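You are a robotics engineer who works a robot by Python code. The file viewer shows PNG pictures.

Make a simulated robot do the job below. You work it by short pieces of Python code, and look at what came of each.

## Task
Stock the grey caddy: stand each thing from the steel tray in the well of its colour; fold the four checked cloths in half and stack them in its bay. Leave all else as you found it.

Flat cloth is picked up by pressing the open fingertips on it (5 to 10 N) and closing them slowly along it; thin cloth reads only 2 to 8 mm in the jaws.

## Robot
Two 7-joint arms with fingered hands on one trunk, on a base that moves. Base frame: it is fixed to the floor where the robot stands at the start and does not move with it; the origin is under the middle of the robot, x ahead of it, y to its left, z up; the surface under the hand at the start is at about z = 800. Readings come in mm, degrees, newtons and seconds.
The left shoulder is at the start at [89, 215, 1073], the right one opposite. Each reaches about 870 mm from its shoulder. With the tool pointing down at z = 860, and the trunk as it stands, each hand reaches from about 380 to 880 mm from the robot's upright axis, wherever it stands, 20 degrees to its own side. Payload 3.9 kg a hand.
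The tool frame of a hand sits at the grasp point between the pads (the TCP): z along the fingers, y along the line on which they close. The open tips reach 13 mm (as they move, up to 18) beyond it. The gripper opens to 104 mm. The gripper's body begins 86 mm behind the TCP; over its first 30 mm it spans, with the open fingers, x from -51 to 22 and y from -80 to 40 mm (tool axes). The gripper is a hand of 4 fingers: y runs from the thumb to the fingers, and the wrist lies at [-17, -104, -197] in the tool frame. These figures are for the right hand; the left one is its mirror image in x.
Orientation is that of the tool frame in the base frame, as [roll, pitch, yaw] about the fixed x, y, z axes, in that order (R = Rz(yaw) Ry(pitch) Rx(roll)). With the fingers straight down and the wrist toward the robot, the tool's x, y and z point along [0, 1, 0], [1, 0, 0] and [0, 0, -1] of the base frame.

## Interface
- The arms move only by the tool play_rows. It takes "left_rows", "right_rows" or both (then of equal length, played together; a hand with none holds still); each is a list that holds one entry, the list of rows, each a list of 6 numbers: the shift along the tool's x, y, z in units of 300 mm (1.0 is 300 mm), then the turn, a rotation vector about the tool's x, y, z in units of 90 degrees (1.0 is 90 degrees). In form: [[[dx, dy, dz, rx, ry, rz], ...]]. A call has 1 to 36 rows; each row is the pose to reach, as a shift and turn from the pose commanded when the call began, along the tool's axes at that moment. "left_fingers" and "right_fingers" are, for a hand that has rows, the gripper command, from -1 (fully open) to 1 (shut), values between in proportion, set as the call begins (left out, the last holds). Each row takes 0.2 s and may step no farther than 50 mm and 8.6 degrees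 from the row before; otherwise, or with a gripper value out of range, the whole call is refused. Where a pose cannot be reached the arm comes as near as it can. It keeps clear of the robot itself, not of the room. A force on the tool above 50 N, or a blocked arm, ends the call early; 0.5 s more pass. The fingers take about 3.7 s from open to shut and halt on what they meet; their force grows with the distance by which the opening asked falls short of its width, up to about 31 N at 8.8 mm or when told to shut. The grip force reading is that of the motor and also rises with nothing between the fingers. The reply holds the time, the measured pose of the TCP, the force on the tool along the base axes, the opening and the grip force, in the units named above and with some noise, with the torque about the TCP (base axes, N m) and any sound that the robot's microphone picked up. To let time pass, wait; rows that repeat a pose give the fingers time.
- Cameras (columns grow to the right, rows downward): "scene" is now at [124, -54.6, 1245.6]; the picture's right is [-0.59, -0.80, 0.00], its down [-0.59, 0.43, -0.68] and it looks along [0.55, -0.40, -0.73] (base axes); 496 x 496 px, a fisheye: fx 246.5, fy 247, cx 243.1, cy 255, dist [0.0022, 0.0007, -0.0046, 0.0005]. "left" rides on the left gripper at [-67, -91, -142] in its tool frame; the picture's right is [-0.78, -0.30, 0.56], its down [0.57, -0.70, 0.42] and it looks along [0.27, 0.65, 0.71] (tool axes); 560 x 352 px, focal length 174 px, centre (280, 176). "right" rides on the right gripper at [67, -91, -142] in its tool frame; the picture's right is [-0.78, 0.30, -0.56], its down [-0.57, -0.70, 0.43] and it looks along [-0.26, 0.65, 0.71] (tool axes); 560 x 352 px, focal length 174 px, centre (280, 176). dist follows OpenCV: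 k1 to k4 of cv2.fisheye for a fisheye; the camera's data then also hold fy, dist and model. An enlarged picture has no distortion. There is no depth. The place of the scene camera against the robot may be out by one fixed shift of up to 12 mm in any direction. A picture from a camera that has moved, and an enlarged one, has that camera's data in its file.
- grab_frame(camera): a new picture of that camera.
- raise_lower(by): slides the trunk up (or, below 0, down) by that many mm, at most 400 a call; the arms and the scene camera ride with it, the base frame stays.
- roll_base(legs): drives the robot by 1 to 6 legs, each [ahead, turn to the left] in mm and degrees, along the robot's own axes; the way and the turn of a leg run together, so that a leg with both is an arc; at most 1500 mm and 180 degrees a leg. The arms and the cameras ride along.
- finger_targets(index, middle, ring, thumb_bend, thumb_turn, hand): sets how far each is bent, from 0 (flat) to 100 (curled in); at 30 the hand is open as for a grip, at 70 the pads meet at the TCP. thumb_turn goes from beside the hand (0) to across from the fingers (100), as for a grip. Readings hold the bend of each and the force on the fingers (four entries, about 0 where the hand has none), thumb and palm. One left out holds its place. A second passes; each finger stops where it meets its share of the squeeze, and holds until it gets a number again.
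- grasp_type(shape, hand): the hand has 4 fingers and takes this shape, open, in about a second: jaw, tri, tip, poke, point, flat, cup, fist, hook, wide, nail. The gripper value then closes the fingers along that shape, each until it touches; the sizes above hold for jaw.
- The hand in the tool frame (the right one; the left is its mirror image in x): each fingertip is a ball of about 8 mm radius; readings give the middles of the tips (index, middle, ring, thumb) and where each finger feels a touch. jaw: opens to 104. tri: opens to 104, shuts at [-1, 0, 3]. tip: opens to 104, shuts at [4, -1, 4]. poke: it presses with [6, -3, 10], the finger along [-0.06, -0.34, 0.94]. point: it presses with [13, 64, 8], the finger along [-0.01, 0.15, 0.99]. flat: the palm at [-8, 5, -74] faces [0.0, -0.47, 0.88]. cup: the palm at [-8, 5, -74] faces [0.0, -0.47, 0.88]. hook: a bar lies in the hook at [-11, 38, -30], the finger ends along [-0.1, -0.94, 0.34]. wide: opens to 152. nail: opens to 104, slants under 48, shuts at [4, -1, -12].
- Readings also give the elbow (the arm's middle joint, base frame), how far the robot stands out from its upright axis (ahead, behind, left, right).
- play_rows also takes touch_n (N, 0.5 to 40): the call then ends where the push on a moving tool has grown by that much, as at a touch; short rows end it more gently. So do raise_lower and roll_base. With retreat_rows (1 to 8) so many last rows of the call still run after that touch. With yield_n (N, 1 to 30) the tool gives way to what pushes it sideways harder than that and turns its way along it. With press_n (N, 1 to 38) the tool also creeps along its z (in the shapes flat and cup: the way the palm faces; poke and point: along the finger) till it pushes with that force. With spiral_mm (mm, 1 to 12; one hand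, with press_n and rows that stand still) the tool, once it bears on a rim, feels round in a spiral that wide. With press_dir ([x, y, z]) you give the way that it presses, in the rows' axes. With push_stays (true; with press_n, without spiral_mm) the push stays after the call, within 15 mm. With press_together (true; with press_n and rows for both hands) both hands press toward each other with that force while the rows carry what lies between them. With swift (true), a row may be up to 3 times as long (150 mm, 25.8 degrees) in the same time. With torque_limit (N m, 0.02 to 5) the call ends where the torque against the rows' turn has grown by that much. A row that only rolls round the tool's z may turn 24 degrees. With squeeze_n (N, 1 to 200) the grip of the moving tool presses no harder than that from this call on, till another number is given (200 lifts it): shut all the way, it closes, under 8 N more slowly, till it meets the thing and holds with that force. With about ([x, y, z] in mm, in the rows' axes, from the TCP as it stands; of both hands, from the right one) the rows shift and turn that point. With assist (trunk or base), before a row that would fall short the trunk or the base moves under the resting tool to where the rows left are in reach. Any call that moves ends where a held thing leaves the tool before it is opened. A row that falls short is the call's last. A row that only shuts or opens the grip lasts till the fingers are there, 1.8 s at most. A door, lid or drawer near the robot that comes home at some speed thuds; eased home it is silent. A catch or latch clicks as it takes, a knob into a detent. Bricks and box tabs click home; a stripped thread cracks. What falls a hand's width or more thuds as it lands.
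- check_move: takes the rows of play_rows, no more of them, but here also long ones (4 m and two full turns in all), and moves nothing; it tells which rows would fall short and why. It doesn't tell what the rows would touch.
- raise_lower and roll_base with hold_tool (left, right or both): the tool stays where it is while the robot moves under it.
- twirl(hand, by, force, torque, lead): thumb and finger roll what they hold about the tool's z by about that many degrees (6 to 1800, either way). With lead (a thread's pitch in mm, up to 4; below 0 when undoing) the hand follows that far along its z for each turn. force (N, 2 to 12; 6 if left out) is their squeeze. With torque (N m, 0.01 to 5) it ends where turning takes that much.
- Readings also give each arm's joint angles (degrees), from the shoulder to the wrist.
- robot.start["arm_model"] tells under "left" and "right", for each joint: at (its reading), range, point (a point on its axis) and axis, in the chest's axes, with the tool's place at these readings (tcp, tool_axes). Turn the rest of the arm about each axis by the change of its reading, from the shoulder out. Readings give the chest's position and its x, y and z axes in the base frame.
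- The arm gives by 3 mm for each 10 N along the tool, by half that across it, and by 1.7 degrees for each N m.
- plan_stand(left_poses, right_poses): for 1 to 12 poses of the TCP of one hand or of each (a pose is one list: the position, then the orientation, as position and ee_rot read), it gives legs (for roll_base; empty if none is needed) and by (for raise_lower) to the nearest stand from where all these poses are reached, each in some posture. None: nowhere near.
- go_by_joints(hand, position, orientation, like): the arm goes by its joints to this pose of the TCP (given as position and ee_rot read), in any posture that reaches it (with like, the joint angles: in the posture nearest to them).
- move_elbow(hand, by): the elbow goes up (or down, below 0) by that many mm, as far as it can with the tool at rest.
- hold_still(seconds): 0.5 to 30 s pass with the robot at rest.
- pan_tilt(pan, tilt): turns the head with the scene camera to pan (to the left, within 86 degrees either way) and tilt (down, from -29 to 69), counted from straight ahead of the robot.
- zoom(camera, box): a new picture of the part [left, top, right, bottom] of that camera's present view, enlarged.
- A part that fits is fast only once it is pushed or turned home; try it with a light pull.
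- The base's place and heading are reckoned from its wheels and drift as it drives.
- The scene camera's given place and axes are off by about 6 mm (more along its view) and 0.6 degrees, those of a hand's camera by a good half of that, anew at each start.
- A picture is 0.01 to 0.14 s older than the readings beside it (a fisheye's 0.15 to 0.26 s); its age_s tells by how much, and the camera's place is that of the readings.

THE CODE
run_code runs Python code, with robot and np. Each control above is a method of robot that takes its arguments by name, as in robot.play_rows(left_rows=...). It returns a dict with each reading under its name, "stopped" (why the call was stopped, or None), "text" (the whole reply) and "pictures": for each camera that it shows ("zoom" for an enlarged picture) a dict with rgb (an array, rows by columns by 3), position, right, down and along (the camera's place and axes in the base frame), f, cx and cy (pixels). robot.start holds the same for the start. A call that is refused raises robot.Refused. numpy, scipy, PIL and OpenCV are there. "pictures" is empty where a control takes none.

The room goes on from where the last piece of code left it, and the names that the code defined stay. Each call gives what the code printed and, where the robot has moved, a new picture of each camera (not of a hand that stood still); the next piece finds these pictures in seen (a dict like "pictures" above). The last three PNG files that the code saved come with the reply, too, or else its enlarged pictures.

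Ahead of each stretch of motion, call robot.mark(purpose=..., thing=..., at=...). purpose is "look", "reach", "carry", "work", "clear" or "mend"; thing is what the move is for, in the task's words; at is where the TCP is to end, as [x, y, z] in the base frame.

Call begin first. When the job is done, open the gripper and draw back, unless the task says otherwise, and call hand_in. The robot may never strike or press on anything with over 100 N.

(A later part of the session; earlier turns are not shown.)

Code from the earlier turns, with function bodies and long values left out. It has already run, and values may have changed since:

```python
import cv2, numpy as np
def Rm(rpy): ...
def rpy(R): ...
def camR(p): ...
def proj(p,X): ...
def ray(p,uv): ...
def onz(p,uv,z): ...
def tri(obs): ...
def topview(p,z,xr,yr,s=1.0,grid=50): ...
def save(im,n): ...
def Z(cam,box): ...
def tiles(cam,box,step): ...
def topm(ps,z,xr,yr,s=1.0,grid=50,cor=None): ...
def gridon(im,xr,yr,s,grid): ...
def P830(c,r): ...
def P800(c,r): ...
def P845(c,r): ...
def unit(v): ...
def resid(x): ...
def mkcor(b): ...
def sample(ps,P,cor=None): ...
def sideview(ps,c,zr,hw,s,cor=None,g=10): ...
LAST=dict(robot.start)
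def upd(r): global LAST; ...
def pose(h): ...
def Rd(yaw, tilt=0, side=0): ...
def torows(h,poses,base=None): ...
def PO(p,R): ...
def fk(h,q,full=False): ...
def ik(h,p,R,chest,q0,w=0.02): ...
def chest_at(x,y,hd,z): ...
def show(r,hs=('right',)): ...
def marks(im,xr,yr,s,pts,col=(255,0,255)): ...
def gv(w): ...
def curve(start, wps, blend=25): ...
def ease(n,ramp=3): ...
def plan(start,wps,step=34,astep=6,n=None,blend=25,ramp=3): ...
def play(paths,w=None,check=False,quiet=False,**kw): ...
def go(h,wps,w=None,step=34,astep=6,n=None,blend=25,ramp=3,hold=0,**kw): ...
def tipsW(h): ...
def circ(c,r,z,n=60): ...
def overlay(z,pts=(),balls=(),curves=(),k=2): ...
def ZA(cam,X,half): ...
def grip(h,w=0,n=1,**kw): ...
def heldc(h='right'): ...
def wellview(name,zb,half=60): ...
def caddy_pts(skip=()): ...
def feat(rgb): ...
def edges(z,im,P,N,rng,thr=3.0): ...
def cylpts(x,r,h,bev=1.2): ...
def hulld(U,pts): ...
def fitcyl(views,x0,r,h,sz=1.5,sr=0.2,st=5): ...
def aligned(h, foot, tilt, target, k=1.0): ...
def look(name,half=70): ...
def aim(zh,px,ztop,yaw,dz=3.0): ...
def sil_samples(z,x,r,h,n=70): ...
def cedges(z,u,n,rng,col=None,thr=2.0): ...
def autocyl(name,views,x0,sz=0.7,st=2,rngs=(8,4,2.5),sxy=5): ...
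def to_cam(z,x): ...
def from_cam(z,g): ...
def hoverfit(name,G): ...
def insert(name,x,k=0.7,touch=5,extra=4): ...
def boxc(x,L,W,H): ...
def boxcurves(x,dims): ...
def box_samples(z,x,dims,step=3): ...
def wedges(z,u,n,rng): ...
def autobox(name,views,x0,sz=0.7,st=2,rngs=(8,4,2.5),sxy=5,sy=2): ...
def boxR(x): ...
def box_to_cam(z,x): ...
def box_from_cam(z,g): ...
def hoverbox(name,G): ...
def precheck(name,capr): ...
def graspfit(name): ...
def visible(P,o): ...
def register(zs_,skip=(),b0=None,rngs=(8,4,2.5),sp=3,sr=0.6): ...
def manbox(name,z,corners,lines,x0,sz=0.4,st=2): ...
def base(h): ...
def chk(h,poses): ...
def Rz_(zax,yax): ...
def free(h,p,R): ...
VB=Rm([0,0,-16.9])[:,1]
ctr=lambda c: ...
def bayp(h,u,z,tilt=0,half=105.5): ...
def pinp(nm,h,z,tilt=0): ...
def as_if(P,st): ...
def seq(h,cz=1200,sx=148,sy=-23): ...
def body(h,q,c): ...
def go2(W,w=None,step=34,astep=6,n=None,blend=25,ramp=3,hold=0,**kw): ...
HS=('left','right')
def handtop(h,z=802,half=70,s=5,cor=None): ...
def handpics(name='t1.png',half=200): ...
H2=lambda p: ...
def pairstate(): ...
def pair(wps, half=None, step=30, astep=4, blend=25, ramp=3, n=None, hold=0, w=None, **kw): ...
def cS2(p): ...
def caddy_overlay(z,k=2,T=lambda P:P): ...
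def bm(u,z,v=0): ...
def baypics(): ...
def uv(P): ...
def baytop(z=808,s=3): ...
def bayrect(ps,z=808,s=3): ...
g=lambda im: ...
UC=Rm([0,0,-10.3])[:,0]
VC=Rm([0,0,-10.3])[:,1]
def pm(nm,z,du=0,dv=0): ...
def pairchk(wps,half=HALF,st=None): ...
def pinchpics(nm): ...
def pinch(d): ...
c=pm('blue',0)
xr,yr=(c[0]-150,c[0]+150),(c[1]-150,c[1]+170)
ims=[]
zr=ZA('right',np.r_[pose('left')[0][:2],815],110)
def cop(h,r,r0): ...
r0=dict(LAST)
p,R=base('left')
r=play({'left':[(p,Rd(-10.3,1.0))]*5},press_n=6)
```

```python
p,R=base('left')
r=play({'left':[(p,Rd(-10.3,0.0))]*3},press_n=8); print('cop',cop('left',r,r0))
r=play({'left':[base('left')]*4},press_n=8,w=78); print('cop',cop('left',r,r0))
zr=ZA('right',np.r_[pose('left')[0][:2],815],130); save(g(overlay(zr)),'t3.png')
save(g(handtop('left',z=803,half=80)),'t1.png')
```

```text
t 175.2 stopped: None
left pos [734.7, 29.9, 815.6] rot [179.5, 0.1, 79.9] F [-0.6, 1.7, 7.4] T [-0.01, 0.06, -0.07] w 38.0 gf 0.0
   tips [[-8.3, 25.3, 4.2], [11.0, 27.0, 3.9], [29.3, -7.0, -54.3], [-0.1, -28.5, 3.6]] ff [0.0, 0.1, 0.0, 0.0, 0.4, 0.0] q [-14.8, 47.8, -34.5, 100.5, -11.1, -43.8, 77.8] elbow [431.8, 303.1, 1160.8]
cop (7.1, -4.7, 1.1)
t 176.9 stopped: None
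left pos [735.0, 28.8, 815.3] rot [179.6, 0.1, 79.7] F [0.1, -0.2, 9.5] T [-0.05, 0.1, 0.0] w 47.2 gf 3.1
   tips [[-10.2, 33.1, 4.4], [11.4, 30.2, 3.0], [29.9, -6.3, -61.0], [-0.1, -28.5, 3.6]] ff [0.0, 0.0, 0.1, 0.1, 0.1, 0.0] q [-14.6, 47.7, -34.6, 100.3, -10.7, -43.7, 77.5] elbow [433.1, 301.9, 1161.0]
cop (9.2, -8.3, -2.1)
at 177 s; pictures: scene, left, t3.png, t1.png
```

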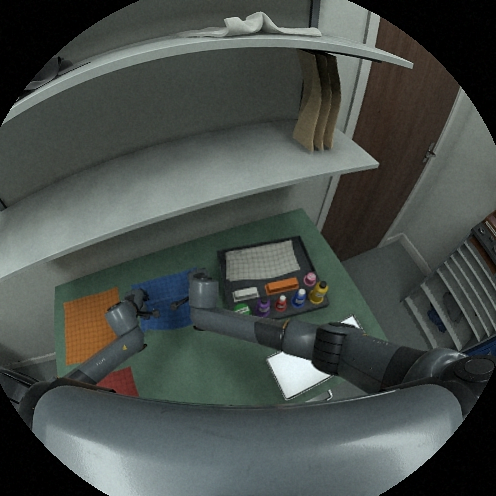

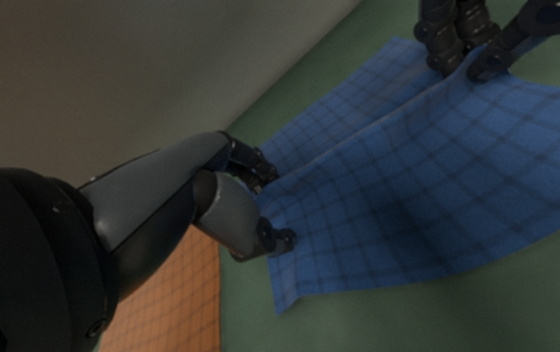

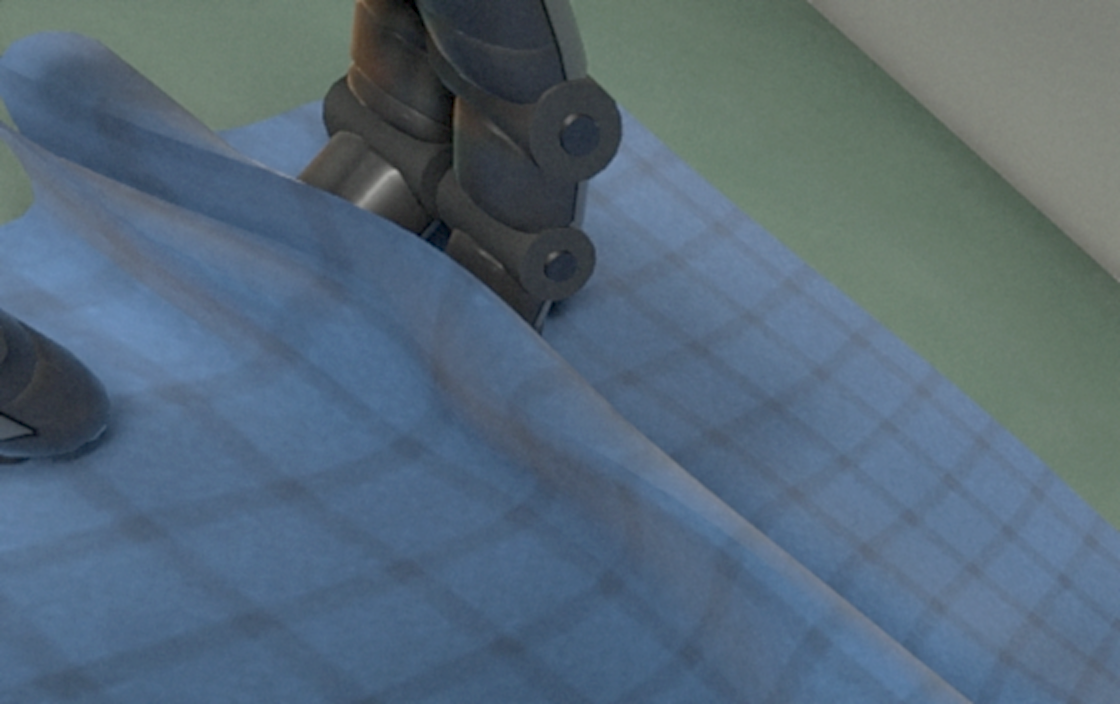

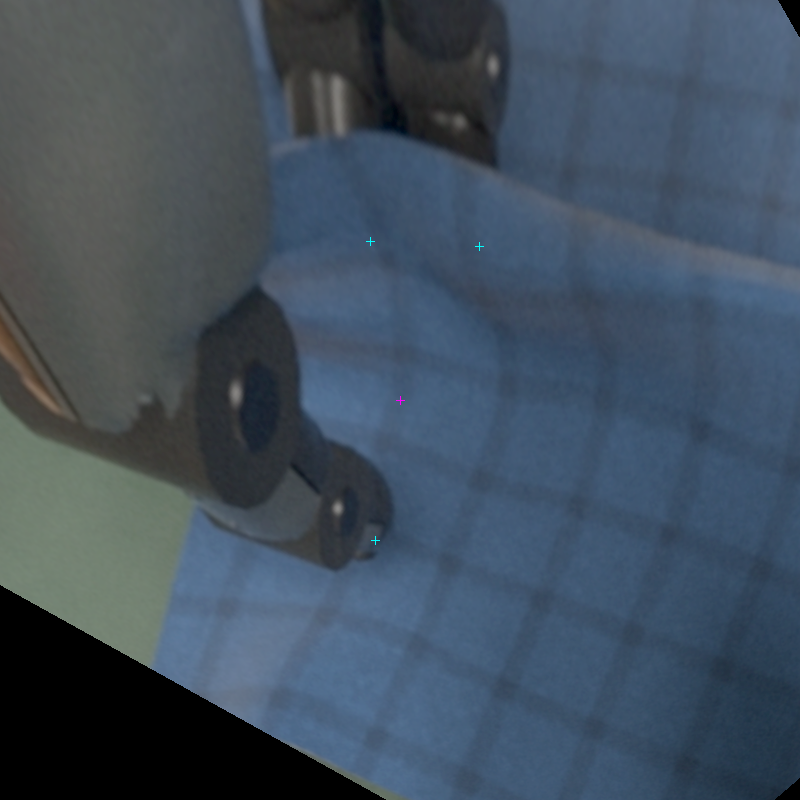

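```python
def clothviews(nm,name='t2.png',s=2.2):
    c=pm(nm,0); xr,yr=(c[0]-150,c[0]+150),(c[1]-150,c[1]+170); ims=[]
    for h in HS:
        ps=tiles(h,[200,0,560,352] if h=='left' else [0,0,360,352],260)
        ims.append(g(marks(topm(ps,803,xr,yr,s,grid=0),xr,yr,s,[pose(h)[0]])))
    save(np.hstack(ims),name)
clothviews('blue')
save(g(overlay(cS2(ZA('scene',pm('blue',810),55)))),'t1.png')
save(g(overlay(Z('right',[0,0,330,250]))),'t3.png')
```

```text
at 177 s; pictures: t2.png, t1.png, t3.png
```

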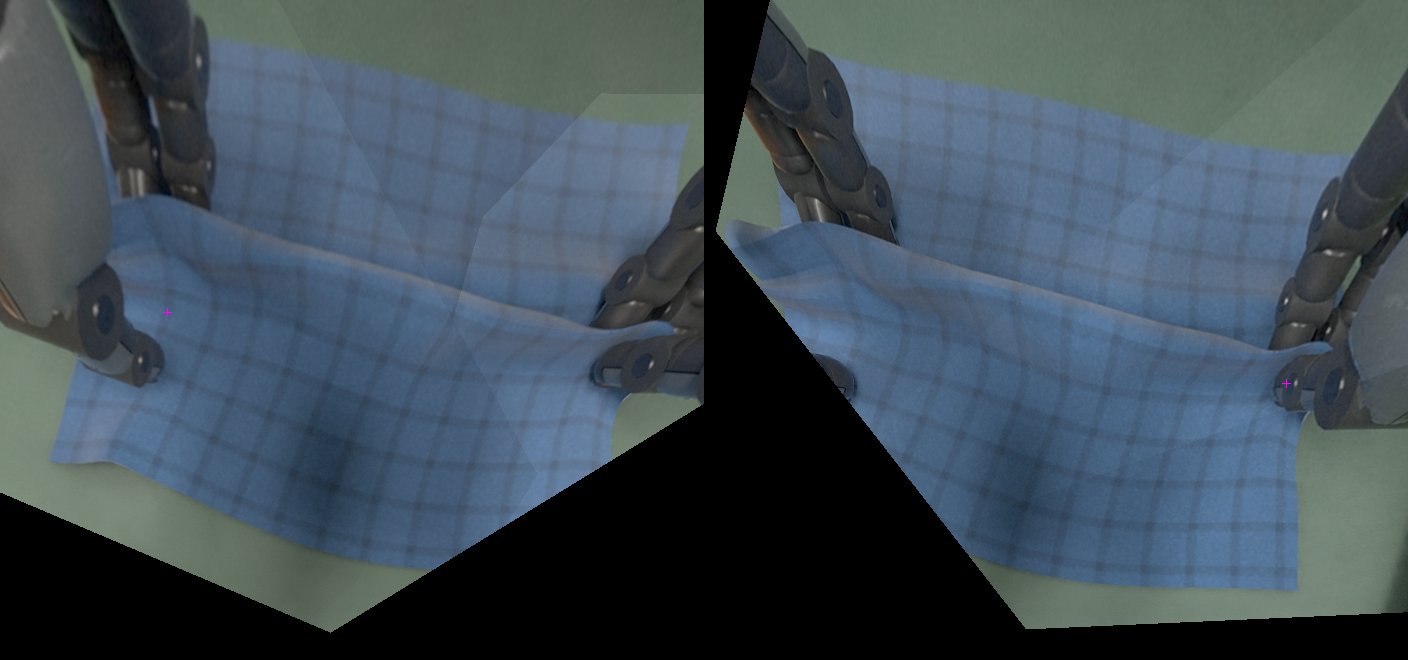

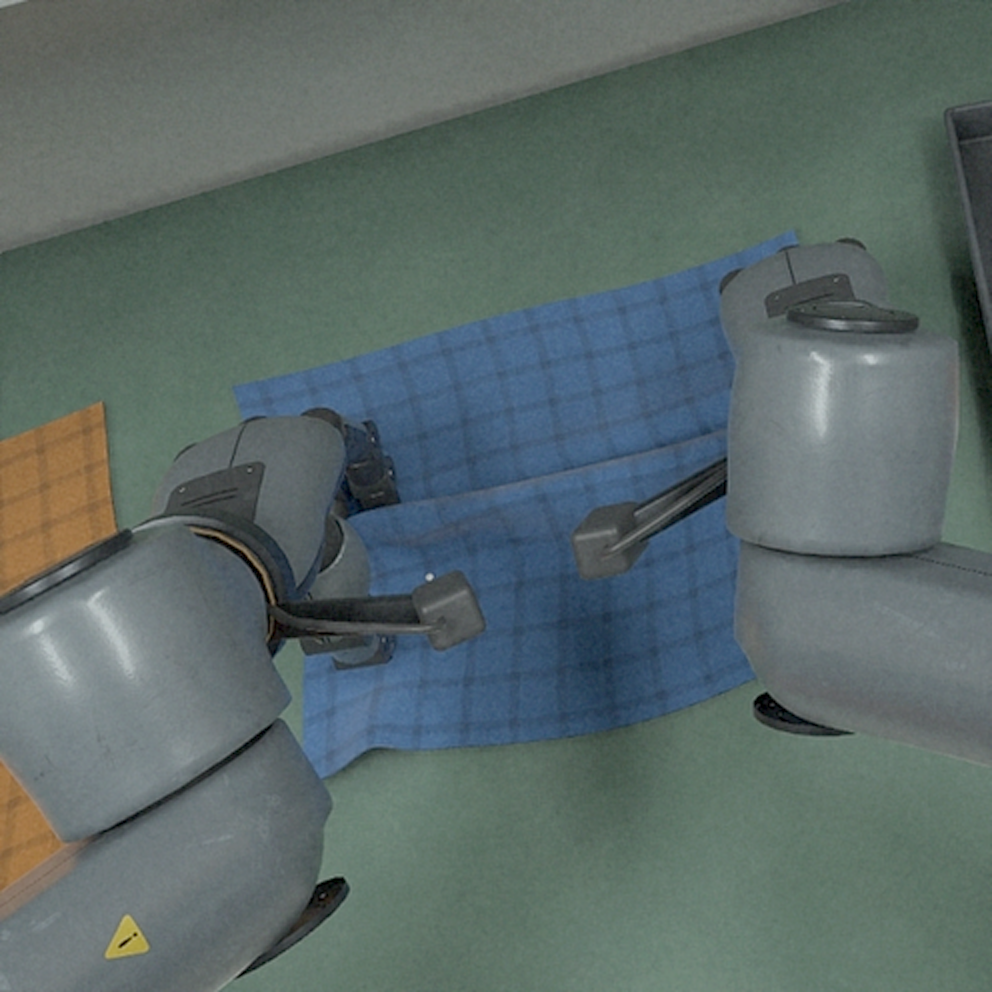

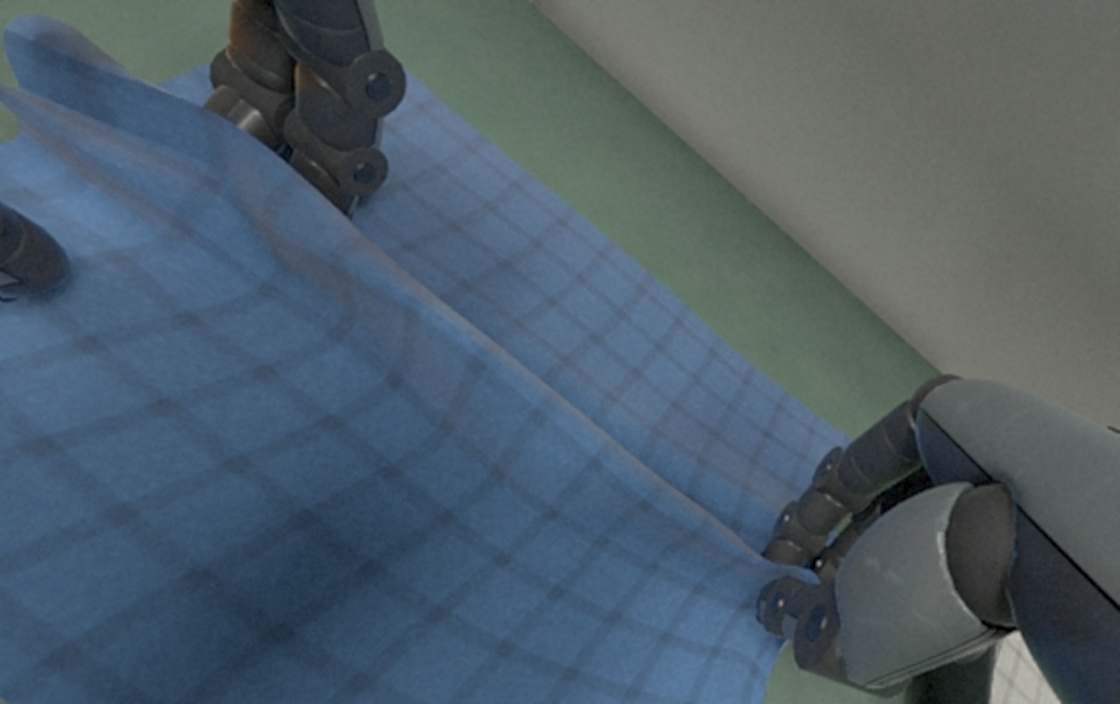

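```python
robot.mark(purpose='mend',thing='blue cloth',at=[753,27,822])
p,R=pose('left'); R=Rd(-10.3)
ps=[(p*[1,1,0]+UC*d+[0,0,z],R) for d,z in [(0,821),(3,822),(6,822),(9,822),(12,822),(15,822),(17,822),(18,822),(18,822),(18,822)]]
r=play({'left':ps},w=0)
save(g(overlay(Z('right',[0,0,200,130]))),'t3.png'); save(g(overlay(ZA('left',pose('left')[0],70))),'t1.png'); clothviews('blue')
```

```text
t 179.4 stopped: None
left pos [752.2, 26.9, 816.8] rot [180.0, -0.1, 79.7] F [0.2, 0.3, 0.1] T [-0.07, 0.04, -0.05] w 6.0 gf 31.1
   tips [[-8.5, 14.5, 3.6], [10.8, 9.7, 3.4], [29.4, -3.3, -64.0], [-1.4, 0.0, -0.4]] ff [0.0, 0.0, 0.1, 0.0, 0.0, 0.1] q [-11.9, 48.1, -34.7, 99.0, -7.5, -44.1, 75.6] elbow [445.0, 297.0, 1160.0]
at 179 s; pictures: scene, left, t3.png, t1.png, t2.png
```

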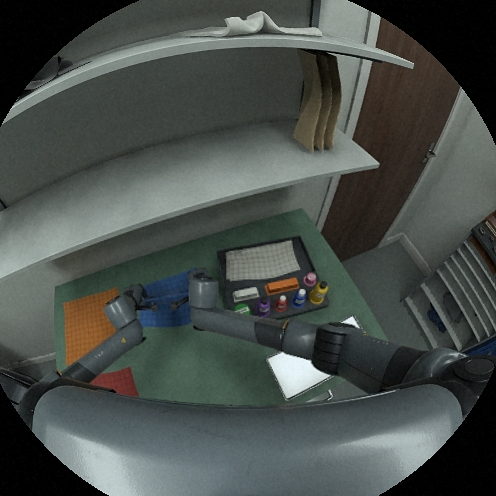

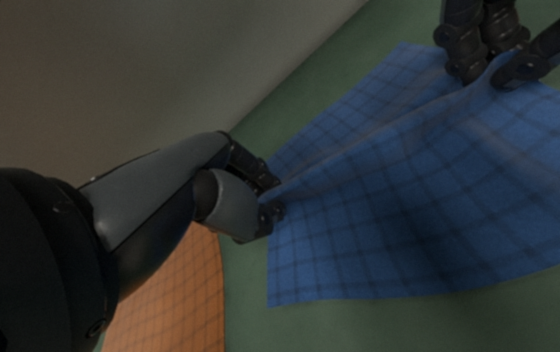

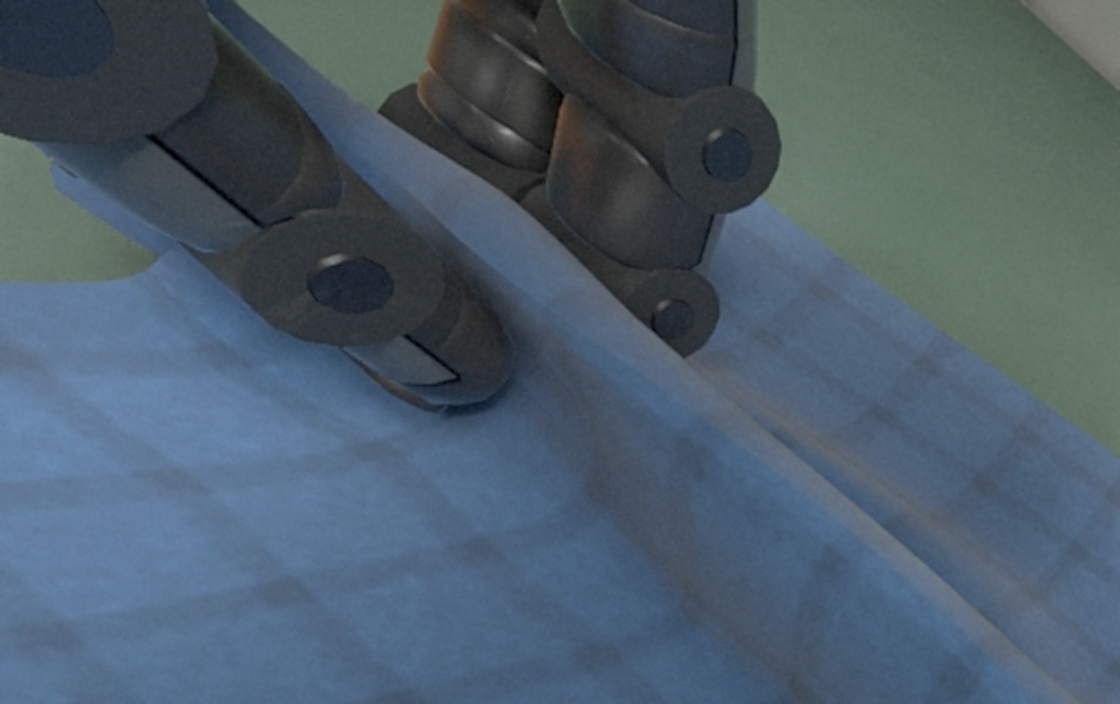

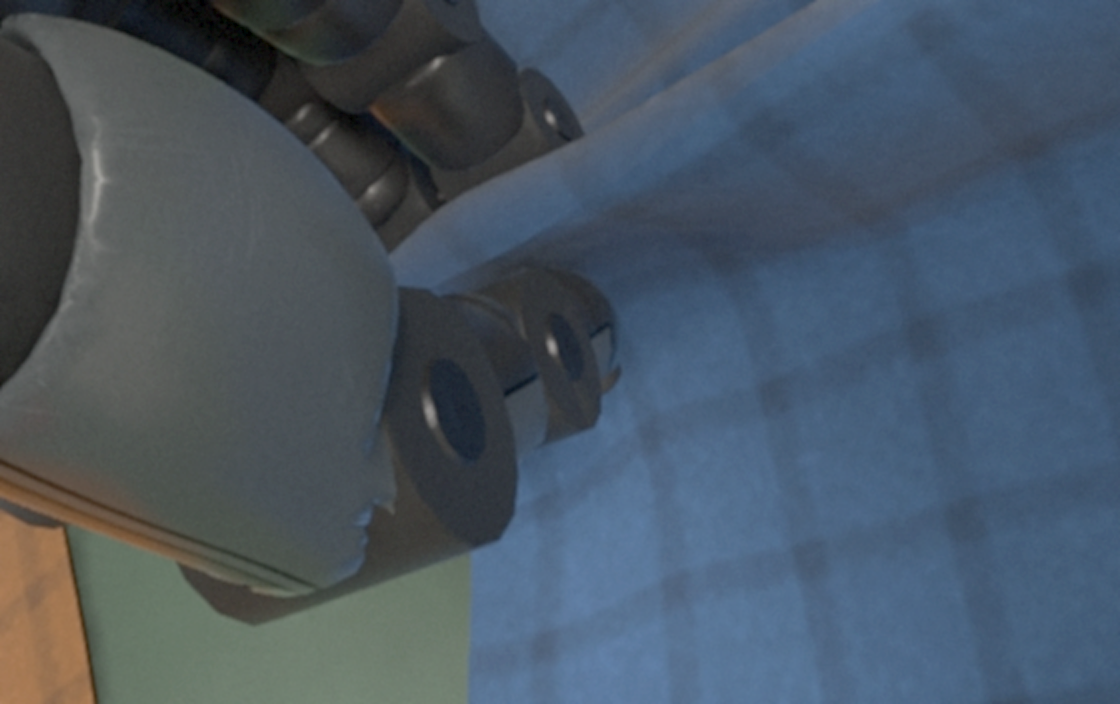

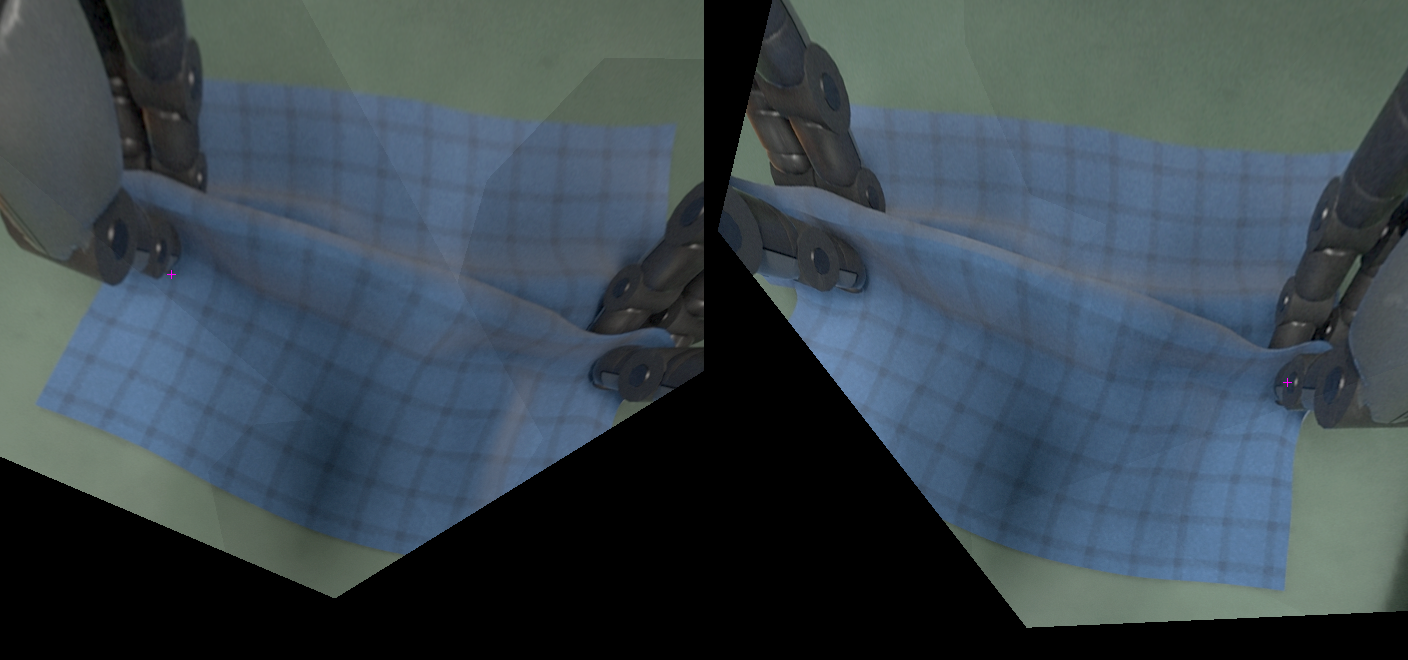

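```python
def enh(im):
    lab=cv2.cvtColor(im,cv2.COLOR_RGB2LAB); lab[...,0]=cv2.createCLAHE(4,(5,5)).apply(cv2.GaussianBlur(lab[...,0],(0,0),1.2)); return cv2.cvtColor(lab,cv2.COLOR_LAB2RGB)
c=pm('blue',0); xr,yr=(c[0]-140,c[0]+130),(c[1]-140,c[1]+160)
for h,n in (('left','t1.png'),('right','t2.png')):
    ps=tiles(h,[200,0,560,352] if h=='left' else [0,0,360,352],200)
    save(enh(topm(ps,803,xr,yr,3.5,grid=0)),n)
save(enh(overlay(cS2(ZA('scene',pm('blue',810),45)))),'t3.png')
```

```text
at 179 s; pictures: t1.png, t2.png, t3.png
```

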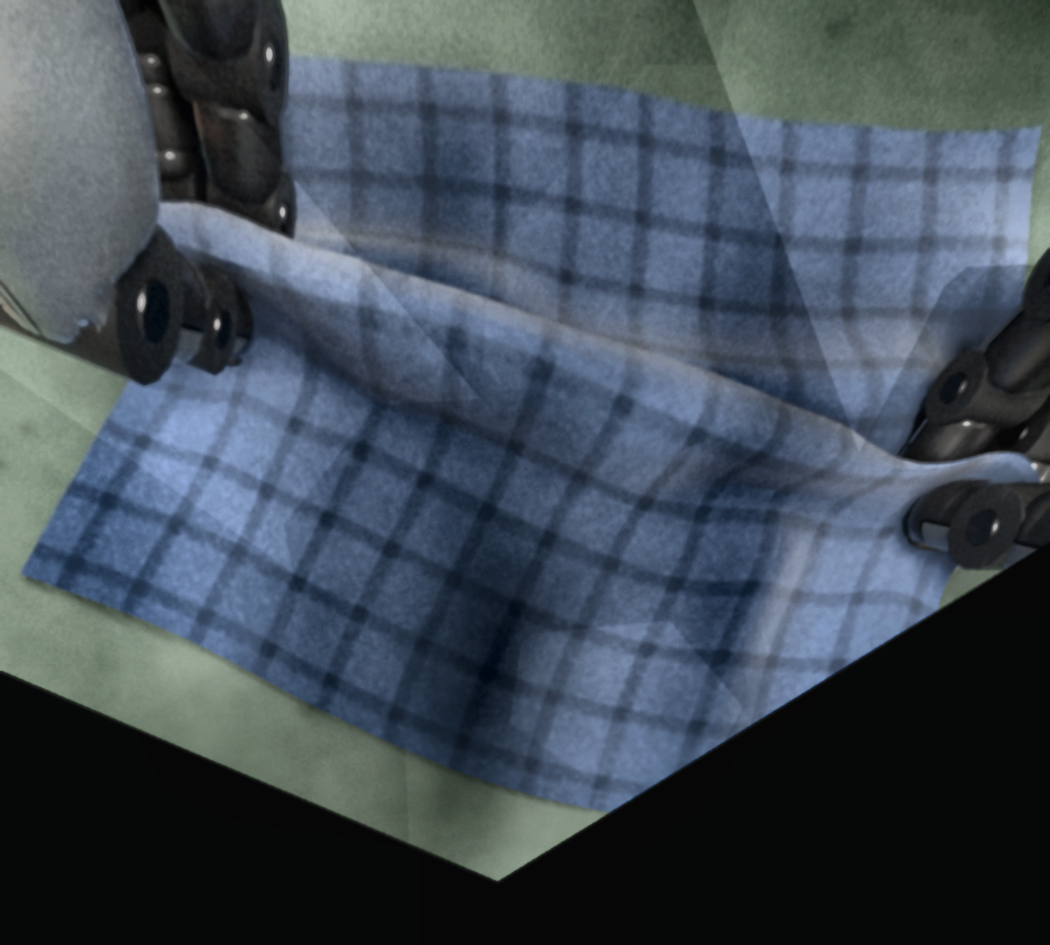

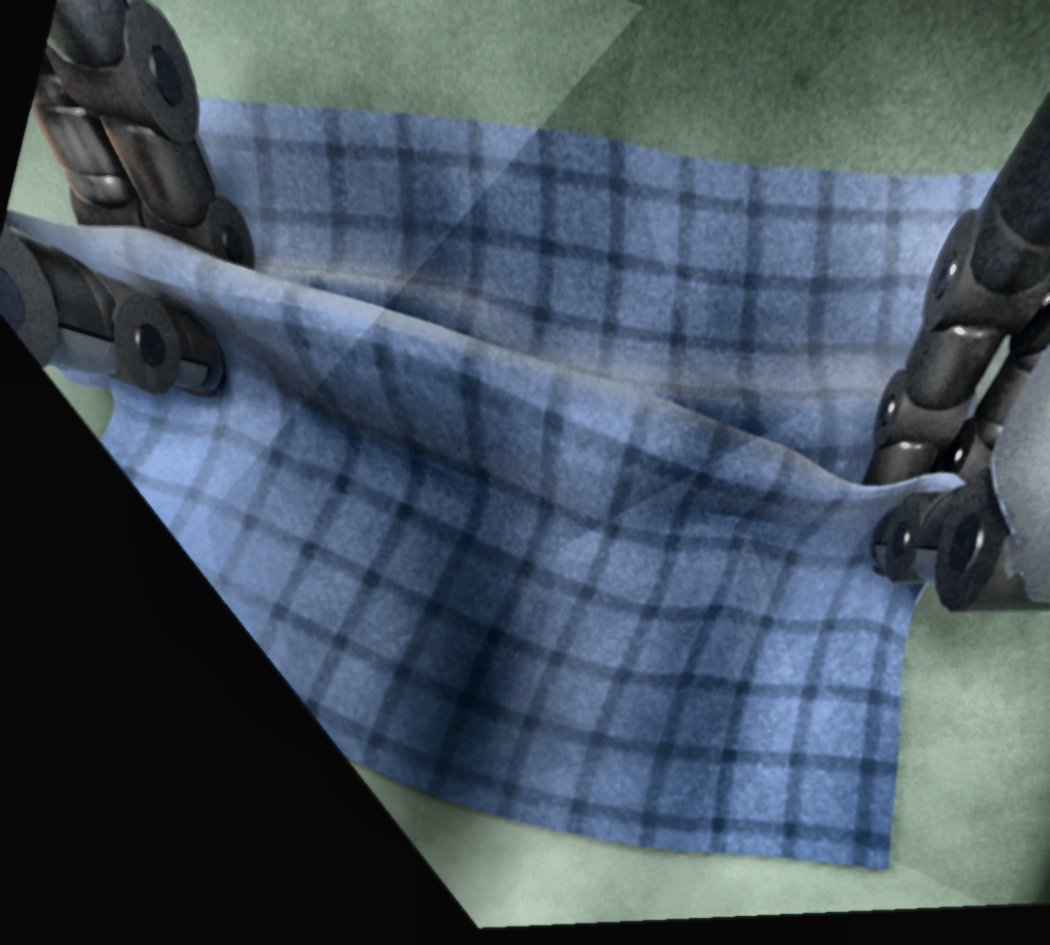

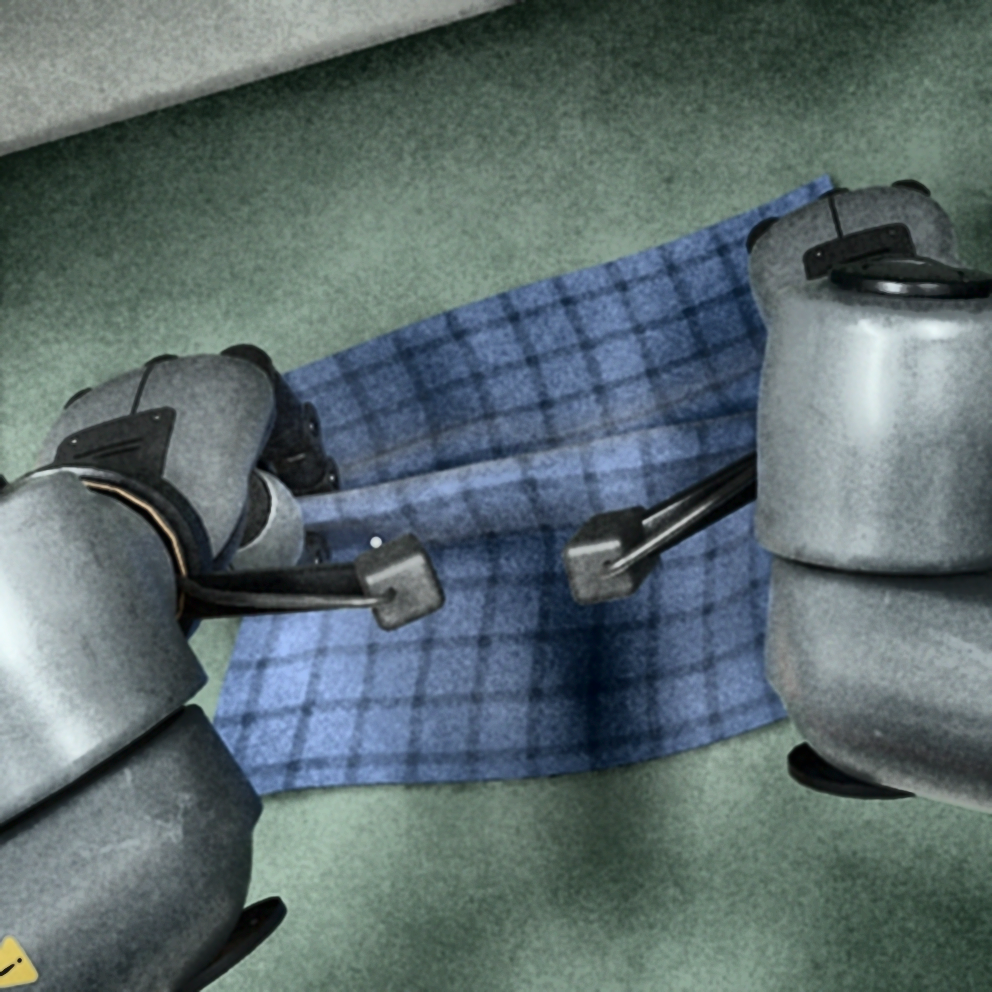

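```python
robot.mark(purpose='work',thing='blue cloth',at=[670,-160,970])
m,yaw,h0=pairstate(); print(m,yaw,h0)
r=pair([(m*[1,1,0]+[0,0,900],-12,0,30),(m*[1,1,0]-35*UC+[0,0,972],-13)],half=h0+0.5,step=18,ramp=4)
save(g(overlay(Z('left',[250,20,560,290]))),'t1.png'); save(g(overlay(Z('right',[0,20,310,290]))),'t2.png'); save(g(overlay(cS2(ZA('scene',m*[1,1,0]+[-35,0,900],60)))),'t3.png')
```

```text
[727.8  -66.55 814.85] -14.633352651074702 96.5829306865349
t 182.7 stopped: None
left pos [715.5, 33.3, 971.6] rot [-179.9, -0.1, 77.3] F [0.2, 0.1, 0.0] T [-0.02, 0.02, -0.02] w 5.6 gf 30.9
   tips [[-8.0, 14.2, 5.2], [10.8, 9.7, 3.4], [29.4, -3.3, -64.0], [-2.3, -0.1, -1.0]] ff [0.1, 0.1, 0.0, 0.0, 0.0, 0.1] q [-25.5, 67.4, -20.8, 132.5, 5.6, -57.9, 74.3] elbow [444.1, 363.2, 1252.1]
right pos [671.3, -156.0, 968.1] rot [179.9, -0.2, 77.2] F [0.0, -0.4, -0.4] T [0.05, -0.02, 0.03] w 2.4 gf 31.1
   tips [[7.9, 12.3, 3.2], [-10.2, 1.1, 3.4], [-29.7, -4.8, -65.6], [3.0, -4.3, 0.3]] ff [0.0, 0.0, 0.1, 0.1, 0.0, 0.1] q [28.6, 6.1, -66.8, 94.5, -3.7, -78.5, 61.0] elbow [287.1, -350.9, 1114.0]
at 183 s; pictures: scene, right, left, t1.png, t2.png, t3.png
```

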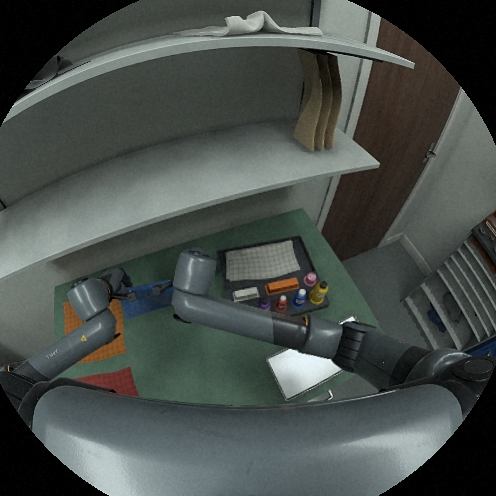

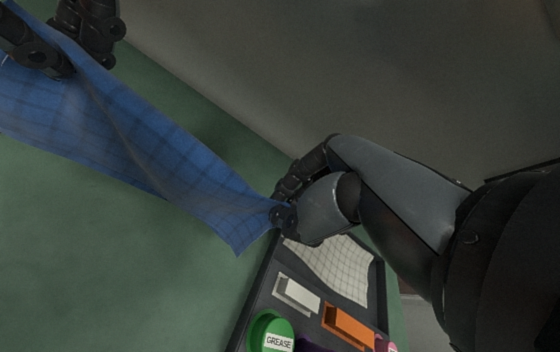

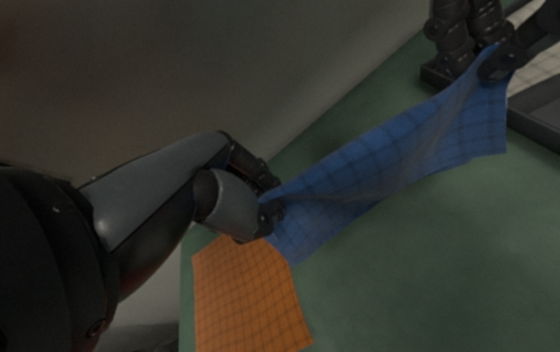

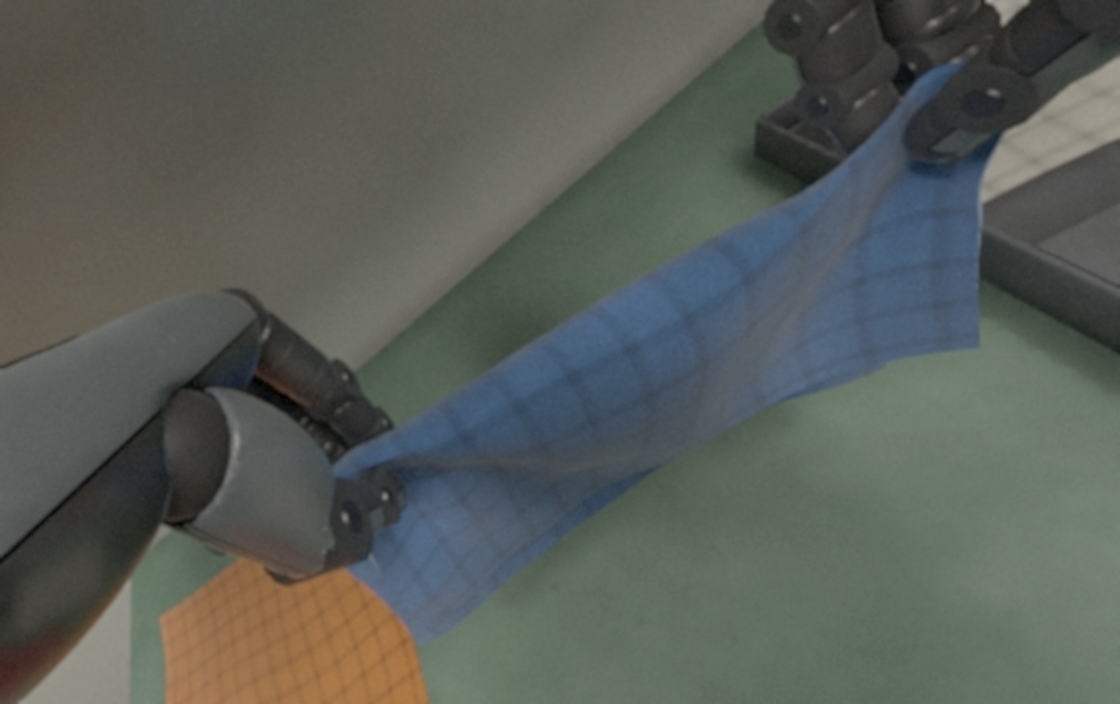

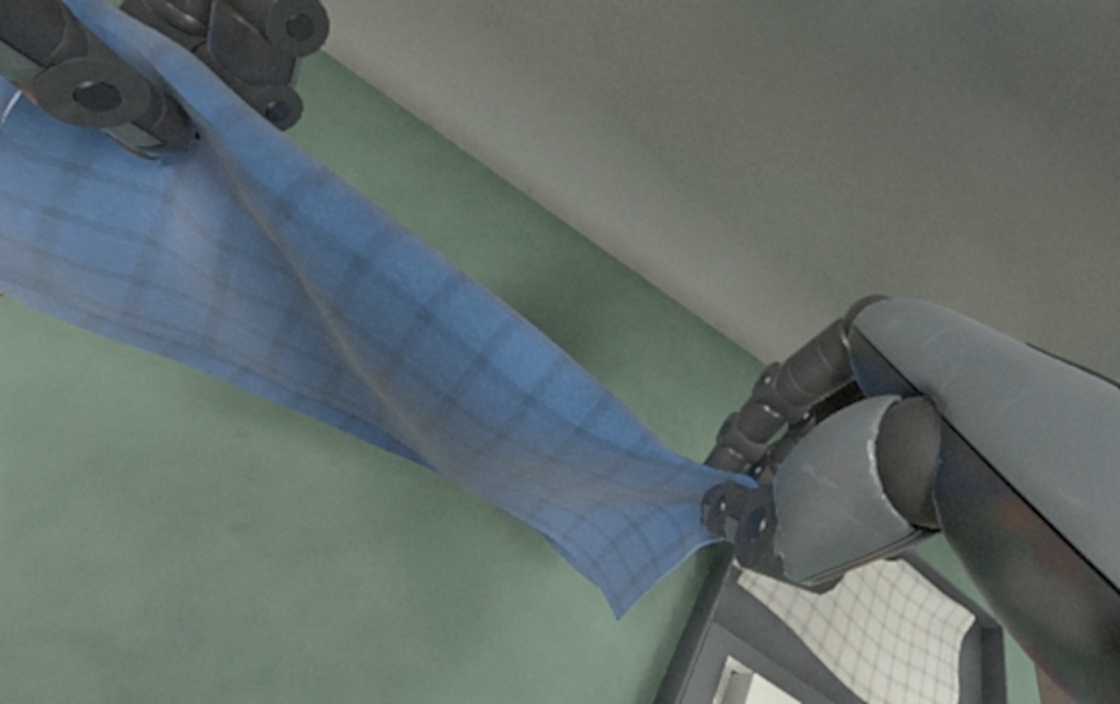

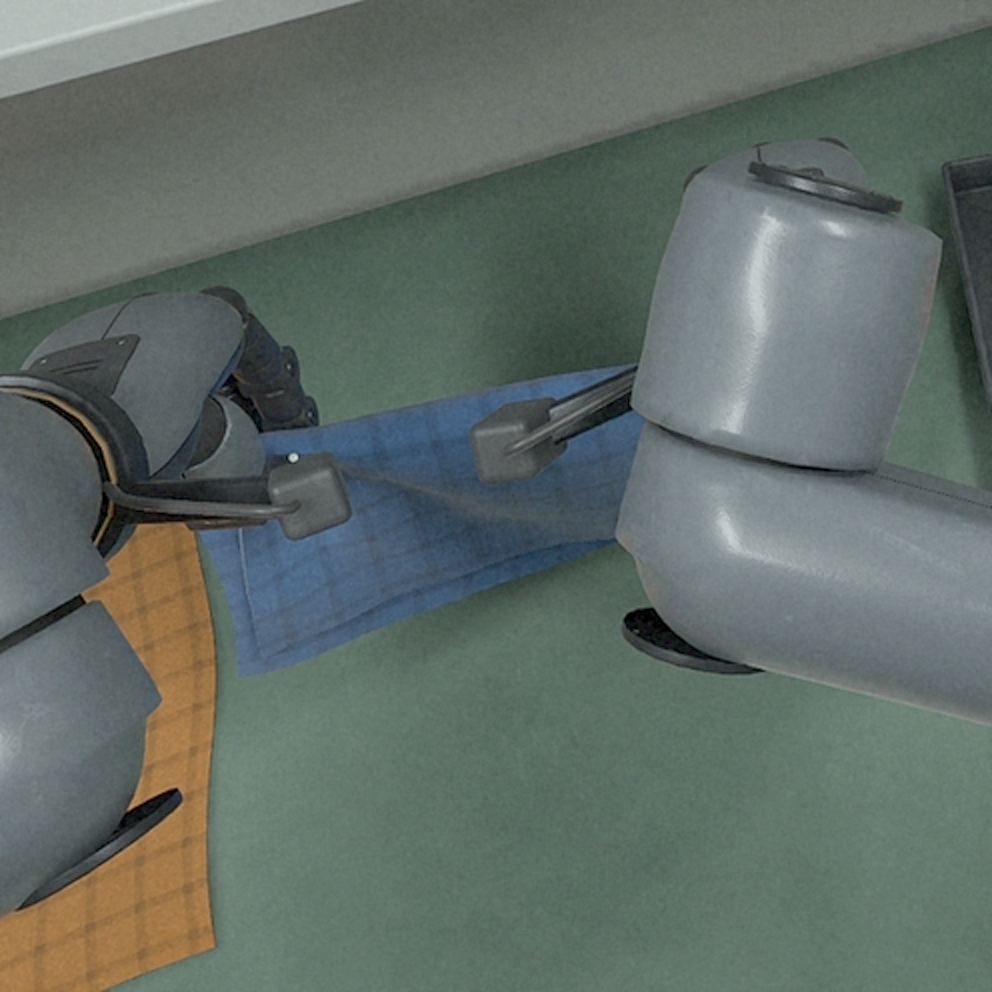

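```python
robot.mark(purpose='carry',thing='blue cloth',at=[float(v) for v in bm(34,838,-13)-97*VB])
V=-13
r=pair([(bm(-45,978,200),-16,0,60),(bm(-66,975,V),-16.9,0,22),(bm(-66,930,V),-16.9,0,12),(bm(-44,906,V),-16.9)],step=24,ramp=4)
def baypics():
    save(baytop(),'t1.png')
    save(g(overlay(Z('left',[240,0,560,330]))),'t2.png'); save(g(overlay(Z('right',[0,0,320,330]))),'t3.png')
baypics()
```

```text
t 187.5 stopped: None
left pos [671.2, -324.7, 904.5] rot [-179.7, -0.4, 73.2] F [0.4, 0.1, -0.1] T [-0.03, 0.04, -0.01] w 5.6 gf 31.0
   tips [[-8.0, 14.2, 5.2], [10.8, 9.7, 3.4], [29.4, -3.3, -64.0], [-2.3, -0.1, -1.0]] ff [0.1, 0.1, 0.0, 0.0, 0.1, 0.1] q [27.5, 16.0, -60.8, 86.3, -5.0, -78.1, 81.4] elbow [527.9, 63.0, 1119.1]
right pos [613.7, -511.4, 905.2] rot [180.0, -0.2, 73.4] F [-0.2, -0.3, -0.5] T [0.03, -0.05, 0.04] w 2.0 gf 31.1
   tips [[7.9, 12.3, 3.2], [-10.2, 1.1, 3.4], [-29.7, -4.8, -65.6], [2.3, -4.3, 0.6]] ff [0.1, 0.0, 0.0, 0.0, 0.0, 0.0] q [18.9, 42.1, -44.4, 95.3, 21.8, -48.8, 38.0] elbow [162.9, -489.0, 1158.0]
at 189 s; pictures: scene, right, left, t1.png, t2.png, t3.png
```

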